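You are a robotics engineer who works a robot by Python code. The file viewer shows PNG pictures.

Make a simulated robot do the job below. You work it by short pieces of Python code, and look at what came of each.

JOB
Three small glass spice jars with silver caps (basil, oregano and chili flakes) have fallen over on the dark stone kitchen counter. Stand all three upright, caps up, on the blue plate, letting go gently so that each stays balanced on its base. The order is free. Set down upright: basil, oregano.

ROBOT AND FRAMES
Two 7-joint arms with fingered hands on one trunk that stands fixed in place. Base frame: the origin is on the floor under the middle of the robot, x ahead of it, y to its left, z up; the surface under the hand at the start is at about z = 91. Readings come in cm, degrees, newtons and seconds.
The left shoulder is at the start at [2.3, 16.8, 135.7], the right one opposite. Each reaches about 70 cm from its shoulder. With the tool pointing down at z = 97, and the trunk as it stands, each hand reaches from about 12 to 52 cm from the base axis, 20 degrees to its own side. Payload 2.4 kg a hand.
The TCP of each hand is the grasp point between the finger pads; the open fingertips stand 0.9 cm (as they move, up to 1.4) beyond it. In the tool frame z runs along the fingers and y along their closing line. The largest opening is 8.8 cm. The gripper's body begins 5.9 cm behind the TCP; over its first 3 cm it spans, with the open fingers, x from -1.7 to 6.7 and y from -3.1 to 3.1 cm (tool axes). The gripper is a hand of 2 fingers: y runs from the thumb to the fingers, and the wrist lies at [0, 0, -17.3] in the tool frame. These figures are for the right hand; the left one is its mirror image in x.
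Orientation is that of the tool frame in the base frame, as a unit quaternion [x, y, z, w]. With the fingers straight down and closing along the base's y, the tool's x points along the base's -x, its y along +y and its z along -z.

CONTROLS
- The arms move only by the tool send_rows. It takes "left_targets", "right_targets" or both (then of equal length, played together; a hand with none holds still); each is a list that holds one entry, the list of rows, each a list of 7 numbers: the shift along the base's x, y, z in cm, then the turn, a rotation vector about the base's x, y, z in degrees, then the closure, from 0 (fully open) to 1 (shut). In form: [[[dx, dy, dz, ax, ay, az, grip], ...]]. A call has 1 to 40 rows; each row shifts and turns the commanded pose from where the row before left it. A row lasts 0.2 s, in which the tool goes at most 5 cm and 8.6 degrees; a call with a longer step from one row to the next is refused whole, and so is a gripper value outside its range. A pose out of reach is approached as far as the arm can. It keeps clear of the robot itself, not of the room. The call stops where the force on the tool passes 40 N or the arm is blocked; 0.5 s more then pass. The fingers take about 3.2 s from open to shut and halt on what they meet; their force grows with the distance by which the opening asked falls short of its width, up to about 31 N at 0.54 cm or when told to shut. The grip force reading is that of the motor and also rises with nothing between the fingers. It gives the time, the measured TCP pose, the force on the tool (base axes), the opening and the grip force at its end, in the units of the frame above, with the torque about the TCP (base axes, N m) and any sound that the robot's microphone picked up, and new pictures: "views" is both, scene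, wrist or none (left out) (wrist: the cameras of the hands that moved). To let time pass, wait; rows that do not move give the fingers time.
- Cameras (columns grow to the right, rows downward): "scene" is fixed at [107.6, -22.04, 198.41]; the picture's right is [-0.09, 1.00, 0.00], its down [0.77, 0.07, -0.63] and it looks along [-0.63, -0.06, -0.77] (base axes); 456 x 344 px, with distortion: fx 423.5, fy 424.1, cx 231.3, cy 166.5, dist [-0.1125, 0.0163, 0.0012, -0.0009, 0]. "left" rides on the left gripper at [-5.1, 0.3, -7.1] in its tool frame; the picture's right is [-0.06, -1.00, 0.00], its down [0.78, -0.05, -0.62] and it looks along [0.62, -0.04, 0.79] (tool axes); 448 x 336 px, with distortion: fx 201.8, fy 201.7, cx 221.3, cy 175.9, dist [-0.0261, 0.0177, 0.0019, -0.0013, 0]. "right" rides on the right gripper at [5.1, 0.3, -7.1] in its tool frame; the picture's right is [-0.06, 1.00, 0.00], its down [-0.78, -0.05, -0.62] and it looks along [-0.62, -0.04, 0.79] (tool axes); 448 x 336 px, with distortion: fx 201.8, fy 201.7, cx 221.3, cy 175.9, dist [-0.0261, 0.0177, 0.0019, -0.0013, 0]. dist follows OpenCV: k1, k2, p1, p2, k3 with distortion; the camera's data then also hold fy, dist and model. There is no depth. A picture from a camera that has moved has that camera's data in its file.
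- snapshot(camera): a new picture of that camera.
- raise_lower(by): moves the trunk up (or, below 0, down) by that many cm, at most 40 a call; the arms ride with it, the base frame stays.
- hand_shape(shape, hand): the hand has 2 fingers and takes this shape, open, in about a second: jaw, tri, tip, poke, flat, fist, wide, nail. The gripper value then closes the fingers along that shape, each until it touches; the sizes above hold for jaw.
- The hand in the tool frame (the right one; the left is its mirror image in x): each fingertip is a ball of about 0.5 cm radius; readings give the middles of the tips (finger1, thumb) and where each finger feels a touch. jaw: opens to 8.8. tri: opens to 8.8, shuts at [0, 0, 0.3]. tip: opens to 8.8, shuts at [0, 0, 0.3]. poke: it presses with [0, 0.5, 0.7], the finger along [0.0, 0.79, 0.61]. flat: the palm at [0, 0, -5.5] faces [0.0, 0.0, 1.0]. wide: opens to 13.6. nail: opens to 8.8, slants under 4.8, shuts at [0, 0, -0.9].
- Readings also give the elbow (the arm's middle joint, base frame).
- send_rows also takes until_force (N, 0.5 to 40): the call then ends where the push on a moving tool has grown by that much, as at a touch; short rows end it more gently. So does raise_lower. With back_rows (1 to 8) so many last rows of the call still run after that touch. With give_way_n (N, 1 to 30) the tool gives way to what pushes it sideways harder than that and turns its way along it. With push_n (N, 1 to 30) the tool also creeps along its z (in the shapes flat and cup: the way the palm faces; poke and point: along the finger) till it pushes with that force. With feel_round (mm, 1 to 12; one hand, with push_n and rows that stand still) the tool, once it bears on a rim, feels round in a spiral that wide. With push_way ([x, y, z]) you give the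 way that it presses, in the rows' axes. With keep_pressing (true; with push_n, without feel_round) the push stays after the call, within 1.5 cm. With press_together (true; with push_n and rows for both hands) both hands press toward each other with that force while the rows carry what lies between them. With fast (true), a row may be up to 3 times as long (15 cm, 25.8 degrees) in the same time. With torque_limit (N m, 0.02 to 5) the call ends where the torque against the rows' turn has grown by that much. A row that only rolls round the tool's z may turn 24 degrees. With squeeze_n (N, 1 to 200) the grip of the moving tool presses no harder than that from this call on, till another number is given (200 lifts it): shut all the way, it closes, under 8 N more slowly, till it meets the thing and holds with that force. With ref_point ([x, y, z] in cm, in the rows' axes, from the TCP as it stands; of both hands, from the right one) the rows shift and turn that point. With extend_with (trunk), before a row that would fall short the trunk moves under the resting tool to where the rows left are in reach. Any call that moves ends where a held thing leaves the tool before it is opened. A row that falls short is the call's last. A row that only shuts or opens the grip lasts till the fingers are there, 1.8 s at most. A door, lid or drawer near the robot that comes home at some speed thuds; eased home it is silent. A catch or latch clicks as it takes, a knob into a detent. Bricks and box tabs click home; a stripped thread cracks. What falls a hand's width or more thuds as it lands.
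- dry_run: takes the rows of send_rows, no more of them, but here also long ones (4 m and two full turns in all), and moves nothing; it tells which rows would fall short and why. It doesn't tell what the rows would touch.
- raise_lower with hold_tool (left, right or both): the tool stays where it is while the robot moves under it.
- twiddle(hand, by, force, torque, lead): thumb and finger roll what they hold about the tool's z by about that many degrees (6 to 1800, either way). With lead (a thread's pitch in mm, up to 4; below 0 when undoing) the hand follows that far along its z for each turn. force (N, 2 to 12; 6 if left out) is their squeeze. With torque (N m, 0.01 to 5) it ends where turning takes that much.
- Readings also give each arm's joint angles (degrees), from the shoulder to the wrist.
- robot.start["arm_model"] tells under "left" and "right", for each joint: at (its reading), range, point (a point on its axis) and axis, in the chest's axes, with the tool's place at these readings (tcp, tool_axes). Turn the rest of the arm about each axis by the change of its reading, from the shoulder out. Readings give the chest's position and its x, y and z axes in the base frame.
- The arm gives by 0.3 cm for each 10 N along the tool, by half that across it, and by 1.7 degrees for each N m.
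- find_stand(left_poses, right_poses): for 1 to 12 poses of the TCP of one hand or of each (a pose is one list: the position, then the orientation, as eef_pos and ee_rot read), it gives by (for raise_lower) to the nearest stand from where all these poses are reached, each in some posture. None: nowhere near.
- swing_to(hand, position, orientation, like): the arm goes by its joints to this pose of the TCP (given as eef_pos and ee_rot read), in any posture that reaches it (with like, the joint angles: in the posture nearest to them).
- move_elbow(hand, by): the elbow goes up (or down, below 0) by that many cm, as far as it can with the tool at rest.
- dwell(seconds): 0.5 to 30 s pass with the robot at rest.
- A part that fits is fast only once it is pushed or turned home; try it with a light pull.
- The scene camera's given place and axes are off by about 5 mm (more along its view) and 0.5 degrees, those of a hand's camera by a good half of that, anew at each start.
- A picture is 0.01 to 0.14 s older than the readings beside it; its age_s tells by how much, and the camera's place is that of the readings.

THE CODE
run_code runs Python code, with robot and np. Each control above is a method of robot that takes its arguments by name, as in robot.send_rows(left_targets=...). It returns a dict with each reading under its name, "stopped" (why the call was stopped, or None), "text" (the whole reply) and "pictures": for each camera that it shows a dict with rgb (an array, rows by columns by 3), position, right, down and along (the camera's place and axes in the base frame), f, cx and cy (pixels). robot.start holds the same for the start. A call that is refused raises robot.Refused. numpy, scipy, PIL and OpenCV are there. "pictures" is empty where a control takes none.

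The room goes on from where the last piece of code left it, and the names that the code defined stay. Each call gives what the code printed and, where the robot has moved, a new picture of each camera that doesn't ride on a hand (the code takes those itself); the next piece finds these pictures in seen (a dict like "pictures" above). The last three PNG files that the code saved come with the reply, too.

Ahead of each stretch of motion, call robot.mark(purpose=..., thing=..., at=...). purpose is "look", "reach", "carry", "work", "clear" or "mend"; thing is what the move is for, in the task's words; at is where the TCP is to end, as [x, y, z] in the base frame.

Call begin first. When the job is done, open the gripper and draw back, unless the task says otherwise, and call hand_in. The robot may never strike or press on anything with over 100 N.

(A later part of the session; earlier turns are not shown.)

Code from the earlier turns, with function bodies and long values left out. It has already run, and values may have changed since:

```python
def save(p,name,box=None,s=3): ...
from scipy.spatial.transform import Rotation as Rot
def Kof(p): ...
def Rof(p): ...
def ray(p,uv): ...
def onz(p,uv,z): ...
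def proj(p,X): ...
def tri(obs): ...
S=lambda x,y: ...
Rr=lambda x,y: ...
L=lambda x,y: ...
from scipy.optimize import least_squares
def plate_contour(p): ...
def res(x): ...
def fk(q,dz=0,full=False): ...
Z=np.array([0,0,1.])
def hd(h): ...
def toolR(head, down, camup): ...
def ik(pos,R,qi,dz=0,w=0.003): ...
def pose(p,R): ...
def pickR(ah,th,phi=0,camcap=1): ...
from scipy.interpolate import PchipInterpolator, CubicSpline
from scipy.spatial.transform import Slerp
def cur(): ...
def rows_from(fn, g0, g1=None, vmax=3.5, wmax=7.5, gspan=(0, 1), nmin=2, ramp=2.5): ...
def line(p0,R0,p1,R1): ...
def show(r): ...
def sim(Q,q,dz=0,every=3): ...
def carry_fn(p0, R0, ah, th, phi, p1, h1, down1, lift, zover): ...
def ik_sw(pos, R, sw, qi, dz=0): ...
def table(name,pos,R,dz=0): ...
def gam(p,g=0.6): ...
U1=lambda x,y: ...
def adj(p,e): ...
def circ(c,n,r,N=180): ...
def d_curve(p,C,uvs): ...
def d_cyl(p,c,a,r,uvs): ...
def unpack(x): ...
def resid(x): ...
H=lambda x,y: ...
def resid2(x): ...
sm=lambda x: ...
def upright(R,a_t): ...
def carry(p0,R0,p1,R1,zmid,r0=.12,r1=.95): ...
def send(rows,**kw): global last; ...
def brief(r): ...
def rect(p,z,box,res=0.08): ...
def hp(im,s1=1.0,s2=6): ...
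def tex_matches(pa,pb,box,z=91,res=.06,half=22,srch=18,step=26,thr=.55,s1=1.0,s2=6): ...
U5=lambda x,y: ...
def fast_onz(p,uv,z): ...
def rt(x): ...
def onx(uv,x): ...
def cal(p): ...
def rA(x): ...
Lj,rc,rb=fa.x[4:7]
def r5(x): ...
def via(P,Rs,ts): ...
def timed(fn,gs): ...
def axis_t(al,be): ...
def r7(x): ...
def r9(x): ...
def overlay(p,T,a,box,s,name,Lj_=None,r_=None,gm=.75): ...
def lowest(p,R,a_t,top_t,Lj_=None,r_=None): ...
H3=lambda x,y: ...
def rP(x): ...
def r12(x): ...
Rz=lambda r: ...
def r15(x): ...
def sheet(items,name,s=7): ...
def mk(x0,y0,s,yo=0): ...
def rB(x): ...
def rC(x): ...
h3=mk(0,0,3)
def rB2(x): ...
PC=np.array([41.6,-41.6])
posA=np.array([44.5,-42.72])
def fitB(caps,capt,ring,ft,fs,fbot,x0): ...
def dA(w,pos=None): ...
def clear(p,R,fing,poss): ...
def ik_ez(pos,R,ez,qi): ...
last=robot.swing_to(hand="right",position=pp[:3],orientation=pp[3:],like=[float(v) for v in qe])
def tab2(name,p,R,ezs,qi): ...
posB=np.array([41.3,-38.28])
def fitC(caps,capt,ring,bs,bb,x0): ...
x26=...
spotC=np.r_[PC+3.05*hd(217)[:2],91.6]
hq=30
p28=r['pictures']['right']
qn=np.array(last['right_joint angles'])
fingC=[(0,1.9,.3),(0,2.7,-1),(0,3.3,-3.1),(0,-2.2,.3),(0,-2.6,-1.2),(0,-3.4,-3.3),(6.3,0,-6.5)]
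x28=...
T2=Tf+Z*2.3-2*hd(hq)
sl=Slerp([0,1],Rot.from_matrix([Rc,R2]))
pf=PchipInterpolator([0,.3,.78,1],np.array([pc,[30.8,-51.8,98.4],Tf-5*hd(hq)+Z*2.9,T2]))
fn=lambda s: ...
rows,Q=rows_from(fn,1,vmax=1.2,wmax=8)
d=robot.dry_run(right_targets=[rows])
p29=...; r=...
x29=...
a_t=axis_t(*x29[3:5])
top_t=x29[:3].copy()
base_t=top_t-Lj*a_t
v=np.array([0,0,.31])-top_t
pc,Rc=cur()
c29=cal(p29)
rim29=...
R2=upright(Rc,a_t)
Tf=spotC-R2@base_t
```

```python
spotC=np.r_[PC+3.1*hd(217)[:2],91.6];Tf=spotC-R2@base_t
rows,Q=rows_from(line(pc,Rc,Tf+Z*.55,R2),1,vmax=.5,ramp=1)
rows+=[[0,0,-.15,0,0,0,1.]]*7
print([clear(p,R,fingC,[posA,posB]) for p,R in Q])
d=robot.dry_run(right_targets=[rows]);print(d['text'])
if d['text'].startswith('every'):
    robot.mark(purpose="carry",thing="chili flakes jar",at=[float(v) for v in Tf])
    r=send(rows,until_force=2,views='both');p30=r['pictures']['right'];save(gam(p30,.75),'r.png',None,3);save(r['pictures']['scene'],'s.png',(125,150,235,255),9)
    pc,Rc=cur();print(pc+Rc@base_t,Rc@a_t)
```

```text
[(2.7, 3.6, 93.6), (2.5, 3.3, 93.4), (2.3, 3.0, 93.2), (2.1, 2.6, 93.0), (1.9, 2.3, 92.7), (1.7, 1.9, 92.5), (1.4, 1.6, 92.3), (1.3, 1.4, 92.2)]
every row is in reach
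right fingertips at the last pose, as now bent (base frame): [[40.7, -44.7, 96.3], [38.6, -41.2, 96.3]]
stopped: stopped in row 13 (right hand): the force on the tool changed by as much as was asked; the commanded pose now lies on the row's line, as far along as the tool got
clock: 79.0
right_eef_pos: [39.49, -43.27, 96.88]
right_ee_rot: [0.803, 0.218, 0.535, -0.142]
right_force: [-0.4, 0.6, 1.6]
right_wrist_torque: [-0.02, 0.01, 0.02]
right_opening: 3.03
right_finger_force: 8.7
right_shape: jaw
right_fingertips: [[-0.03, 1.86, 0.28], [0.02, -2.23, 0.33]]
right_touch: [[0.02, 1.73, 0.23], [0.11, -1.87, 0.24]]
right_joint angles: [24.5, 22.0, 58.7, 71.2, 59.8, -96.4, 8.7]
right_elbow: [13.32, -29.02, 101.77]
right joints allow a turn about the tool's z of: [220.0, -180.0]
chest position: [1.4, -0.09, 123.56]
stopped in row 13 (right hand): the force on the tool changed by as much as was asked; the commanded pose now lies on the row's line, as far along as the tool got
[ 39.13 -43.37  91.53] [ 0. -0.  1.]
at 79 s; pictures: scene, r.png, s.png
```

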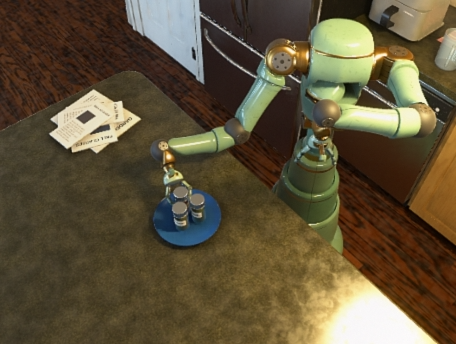

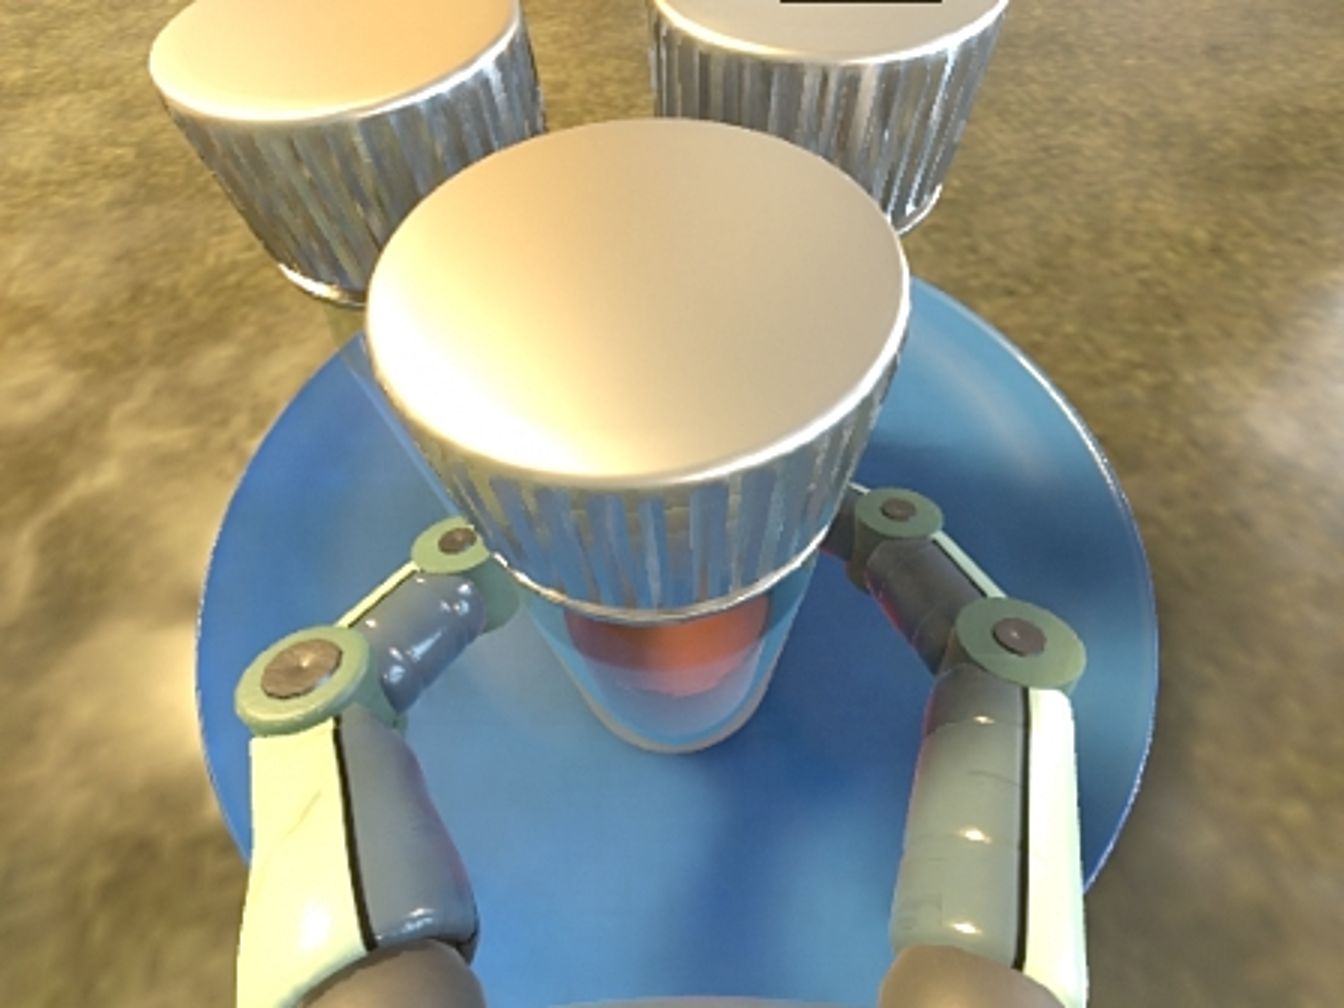

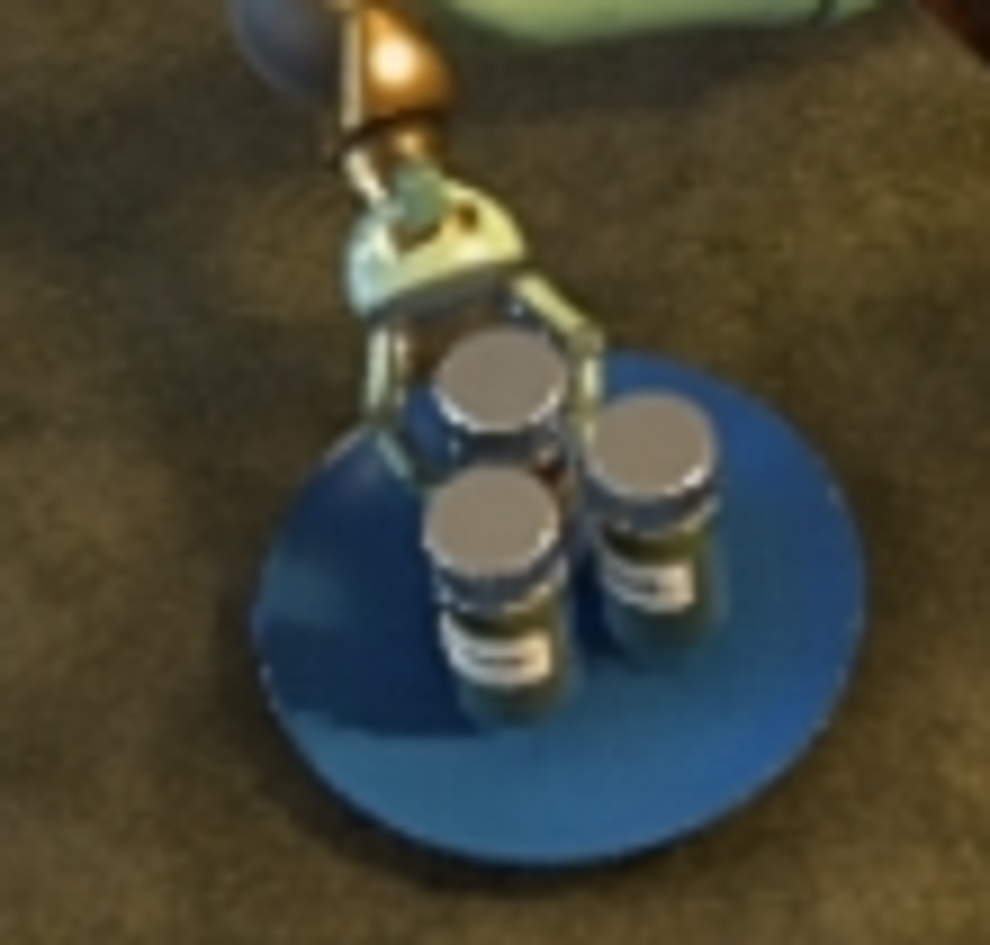

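```python
back=-hd(hq)
Pe=pc+back*11+Z*13
pf=PchipInterpolator([0,.25,1],np.array([pc,pc+back*4+Z*1.8,Pe]))
rowsb,Q=rows_from(lambda s:(pf(s),Rc),.3,0,vmax=2.2,gspan=(.35,1))
rowsa=[[0,0,0,0,0,0,g_] for g_ in [.58,.52,.46,.38,.3]]
sim(Q,np.array(last['right_joint angles']),0,2)
d=robot.dry_run(right_targets=[rowsa+rowsb]);print(d['text'])
if d['text'].startswith('every'):
    robot.mark(purpose="clear",thing="chili flakes jar",at=[float(v) for v in Pe])
    r=send(rowsa+rowsb,views='both');p31=r['pictures']['right'];s31=r['pictures']['scene'];save(gam(p31,.8),'r.png',None,3);save(s31,'s.png',(125,150,235,255),9)
```

```text
0 [ 39.49 -43.27  96.88] [ 25.  23.  58.  69.  60. -96.   8.] 0.0 elb [ 14. -29. 102.] wr [ 26. -51. 104.]
2 [ 37.86 -44.21  97.54] [ 24.  24.  60.  71.  61. -98.   9.] 0.0 elb [ 13. -30. 102.] wr [ 24. -52. 104.]
4 [ 34.98 -45.87  99.67] [  21.   26.   64.   74.   63. -104.   12.] 0.0 elb [ 12. -31. 102.] wr [ 21. -54. 106.]
6 [ 32.68 -47.2  102.63] [  21.   30.   66.   78.   66. -109.   16.] 0.0 elb [ 11. -32. 103.] wr [ 19. -55. 109.]
8 [ 31.   -48.17 106.09] [  20.   33.   68.   80.   70. -112.   21.] 0.0 elb [ 10. -34. 104.] wr [ 17. -56. 113.]
10 [ 30.09 -48.7  109.23] [  18.   38.   67.   82.   75. -112.   27.] 0.0 elb [  9. -35. 105.] wr [ 16. -57. 116.]
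11 [ 29.96 -48.77 109.88] [  18.   39.   66.   83.   76. -112.   28.] 0.0 elb [  9. -36. 105.] wr [ 16. -57. 117.]
every row is in reach
right fingertips at the last pose, as now bent (base frame): [[31.1, -50.2, 109.7], [29.1, -46.7, 109.7]]
stopped: None
clock: 83.9
right_eef_pos: [30.0, -48.75, 110.0]
right_ee_rot: [0.804, 0.217, 0.536, -0.141]
right_force: [-0.3, -1.3, 0.1]
right_wrist_torque: [-0.03, 0.01, 0.02]
right_opening: 8.79
right_finger_force: 0.1
right_shape: jaw
right_fingertips: [[0.09, 4.87, 0.36], [0.01, -4.99, 0.29]]
right_joint angles: [2.2, 43.7, 62.0, 84.4, 91.4, -99.0, 31.0]
right_elbow: [4.22, -37.27, 105.56]
right joints allow a turn about the tool's z of: [140.0, -200.0]
chest position: [1.4, -0.25, 123.56]
at 84 s; pictures: scene, r.png, s.png
```

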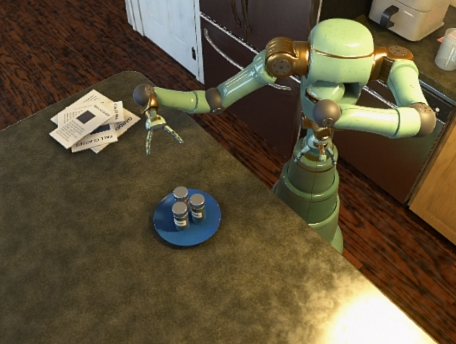

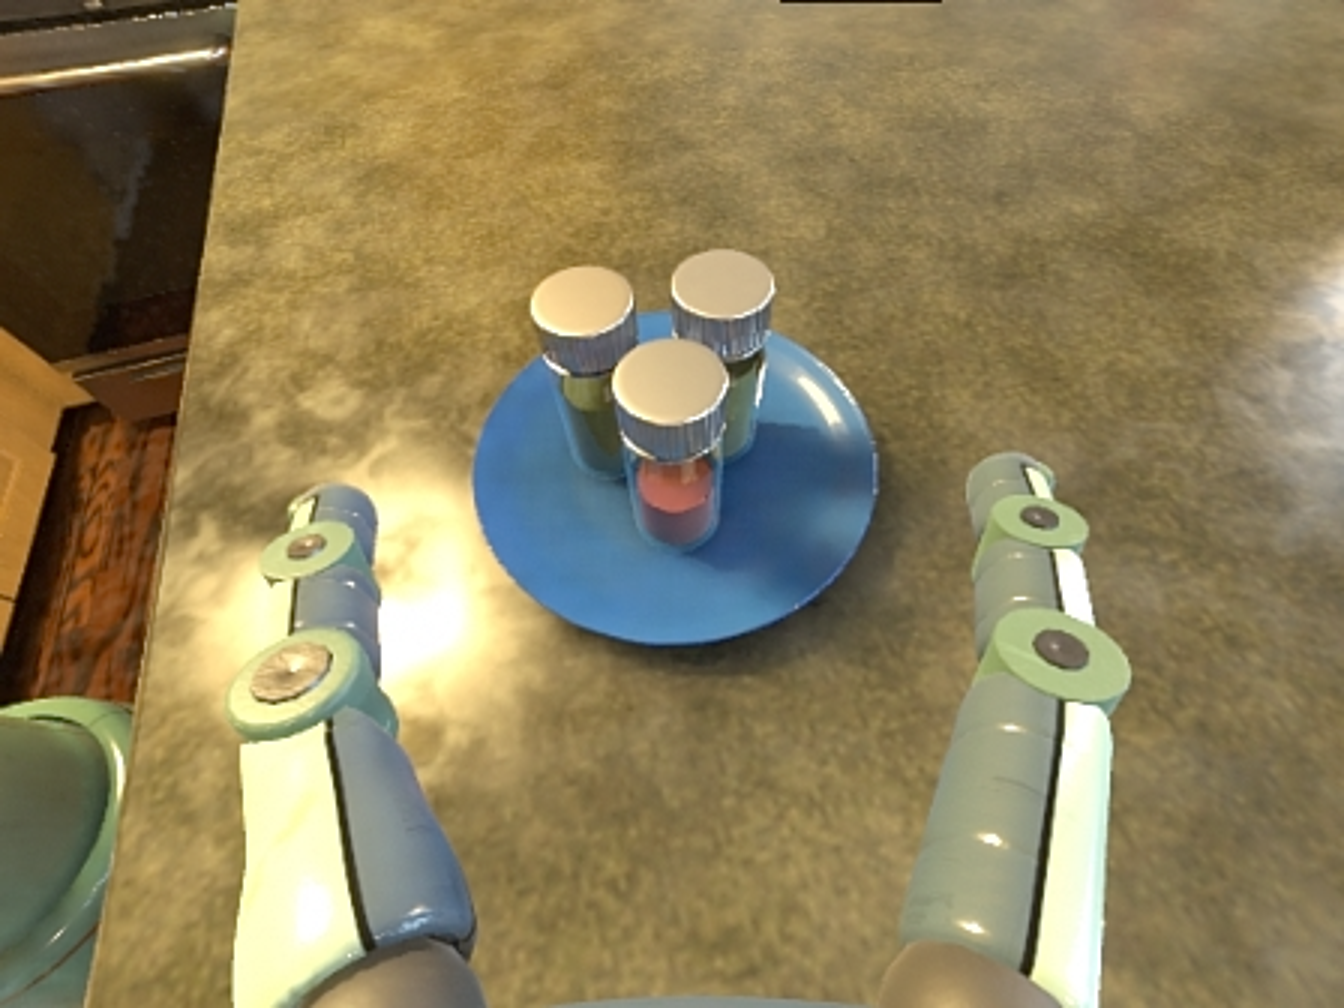

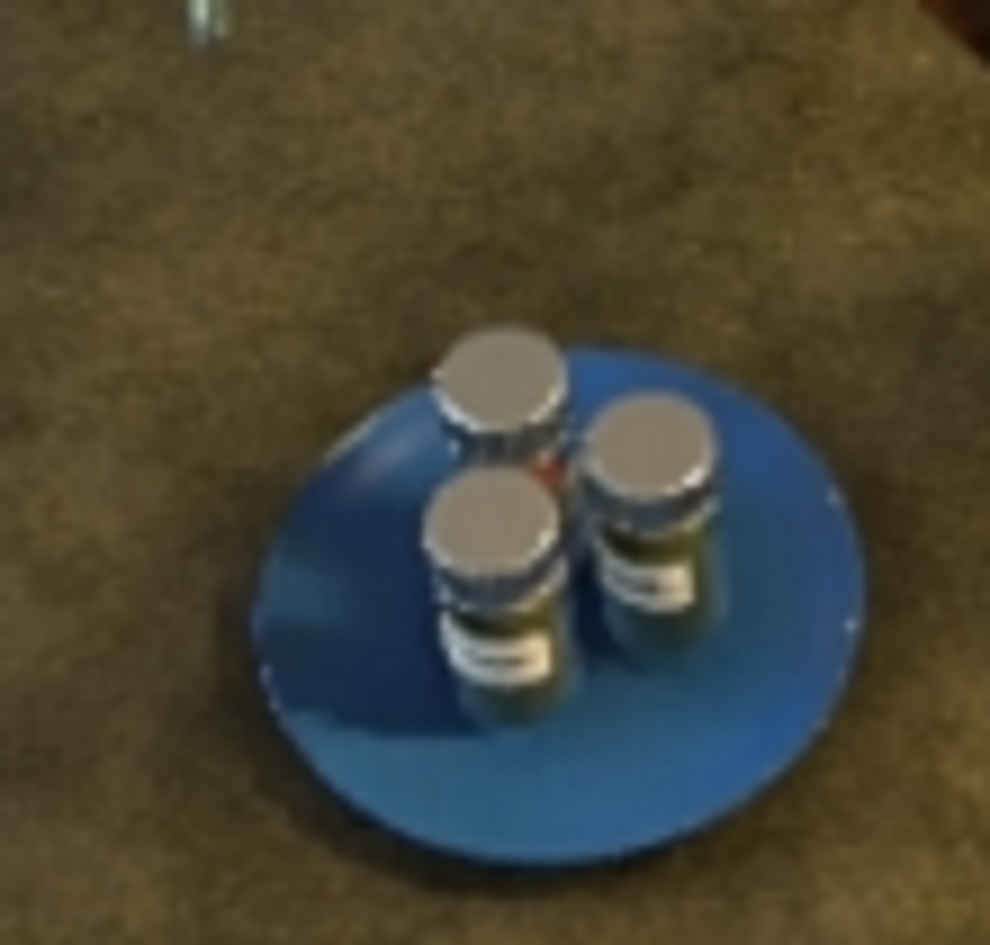

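Request:
hand_in()

```text
Handed in.
```

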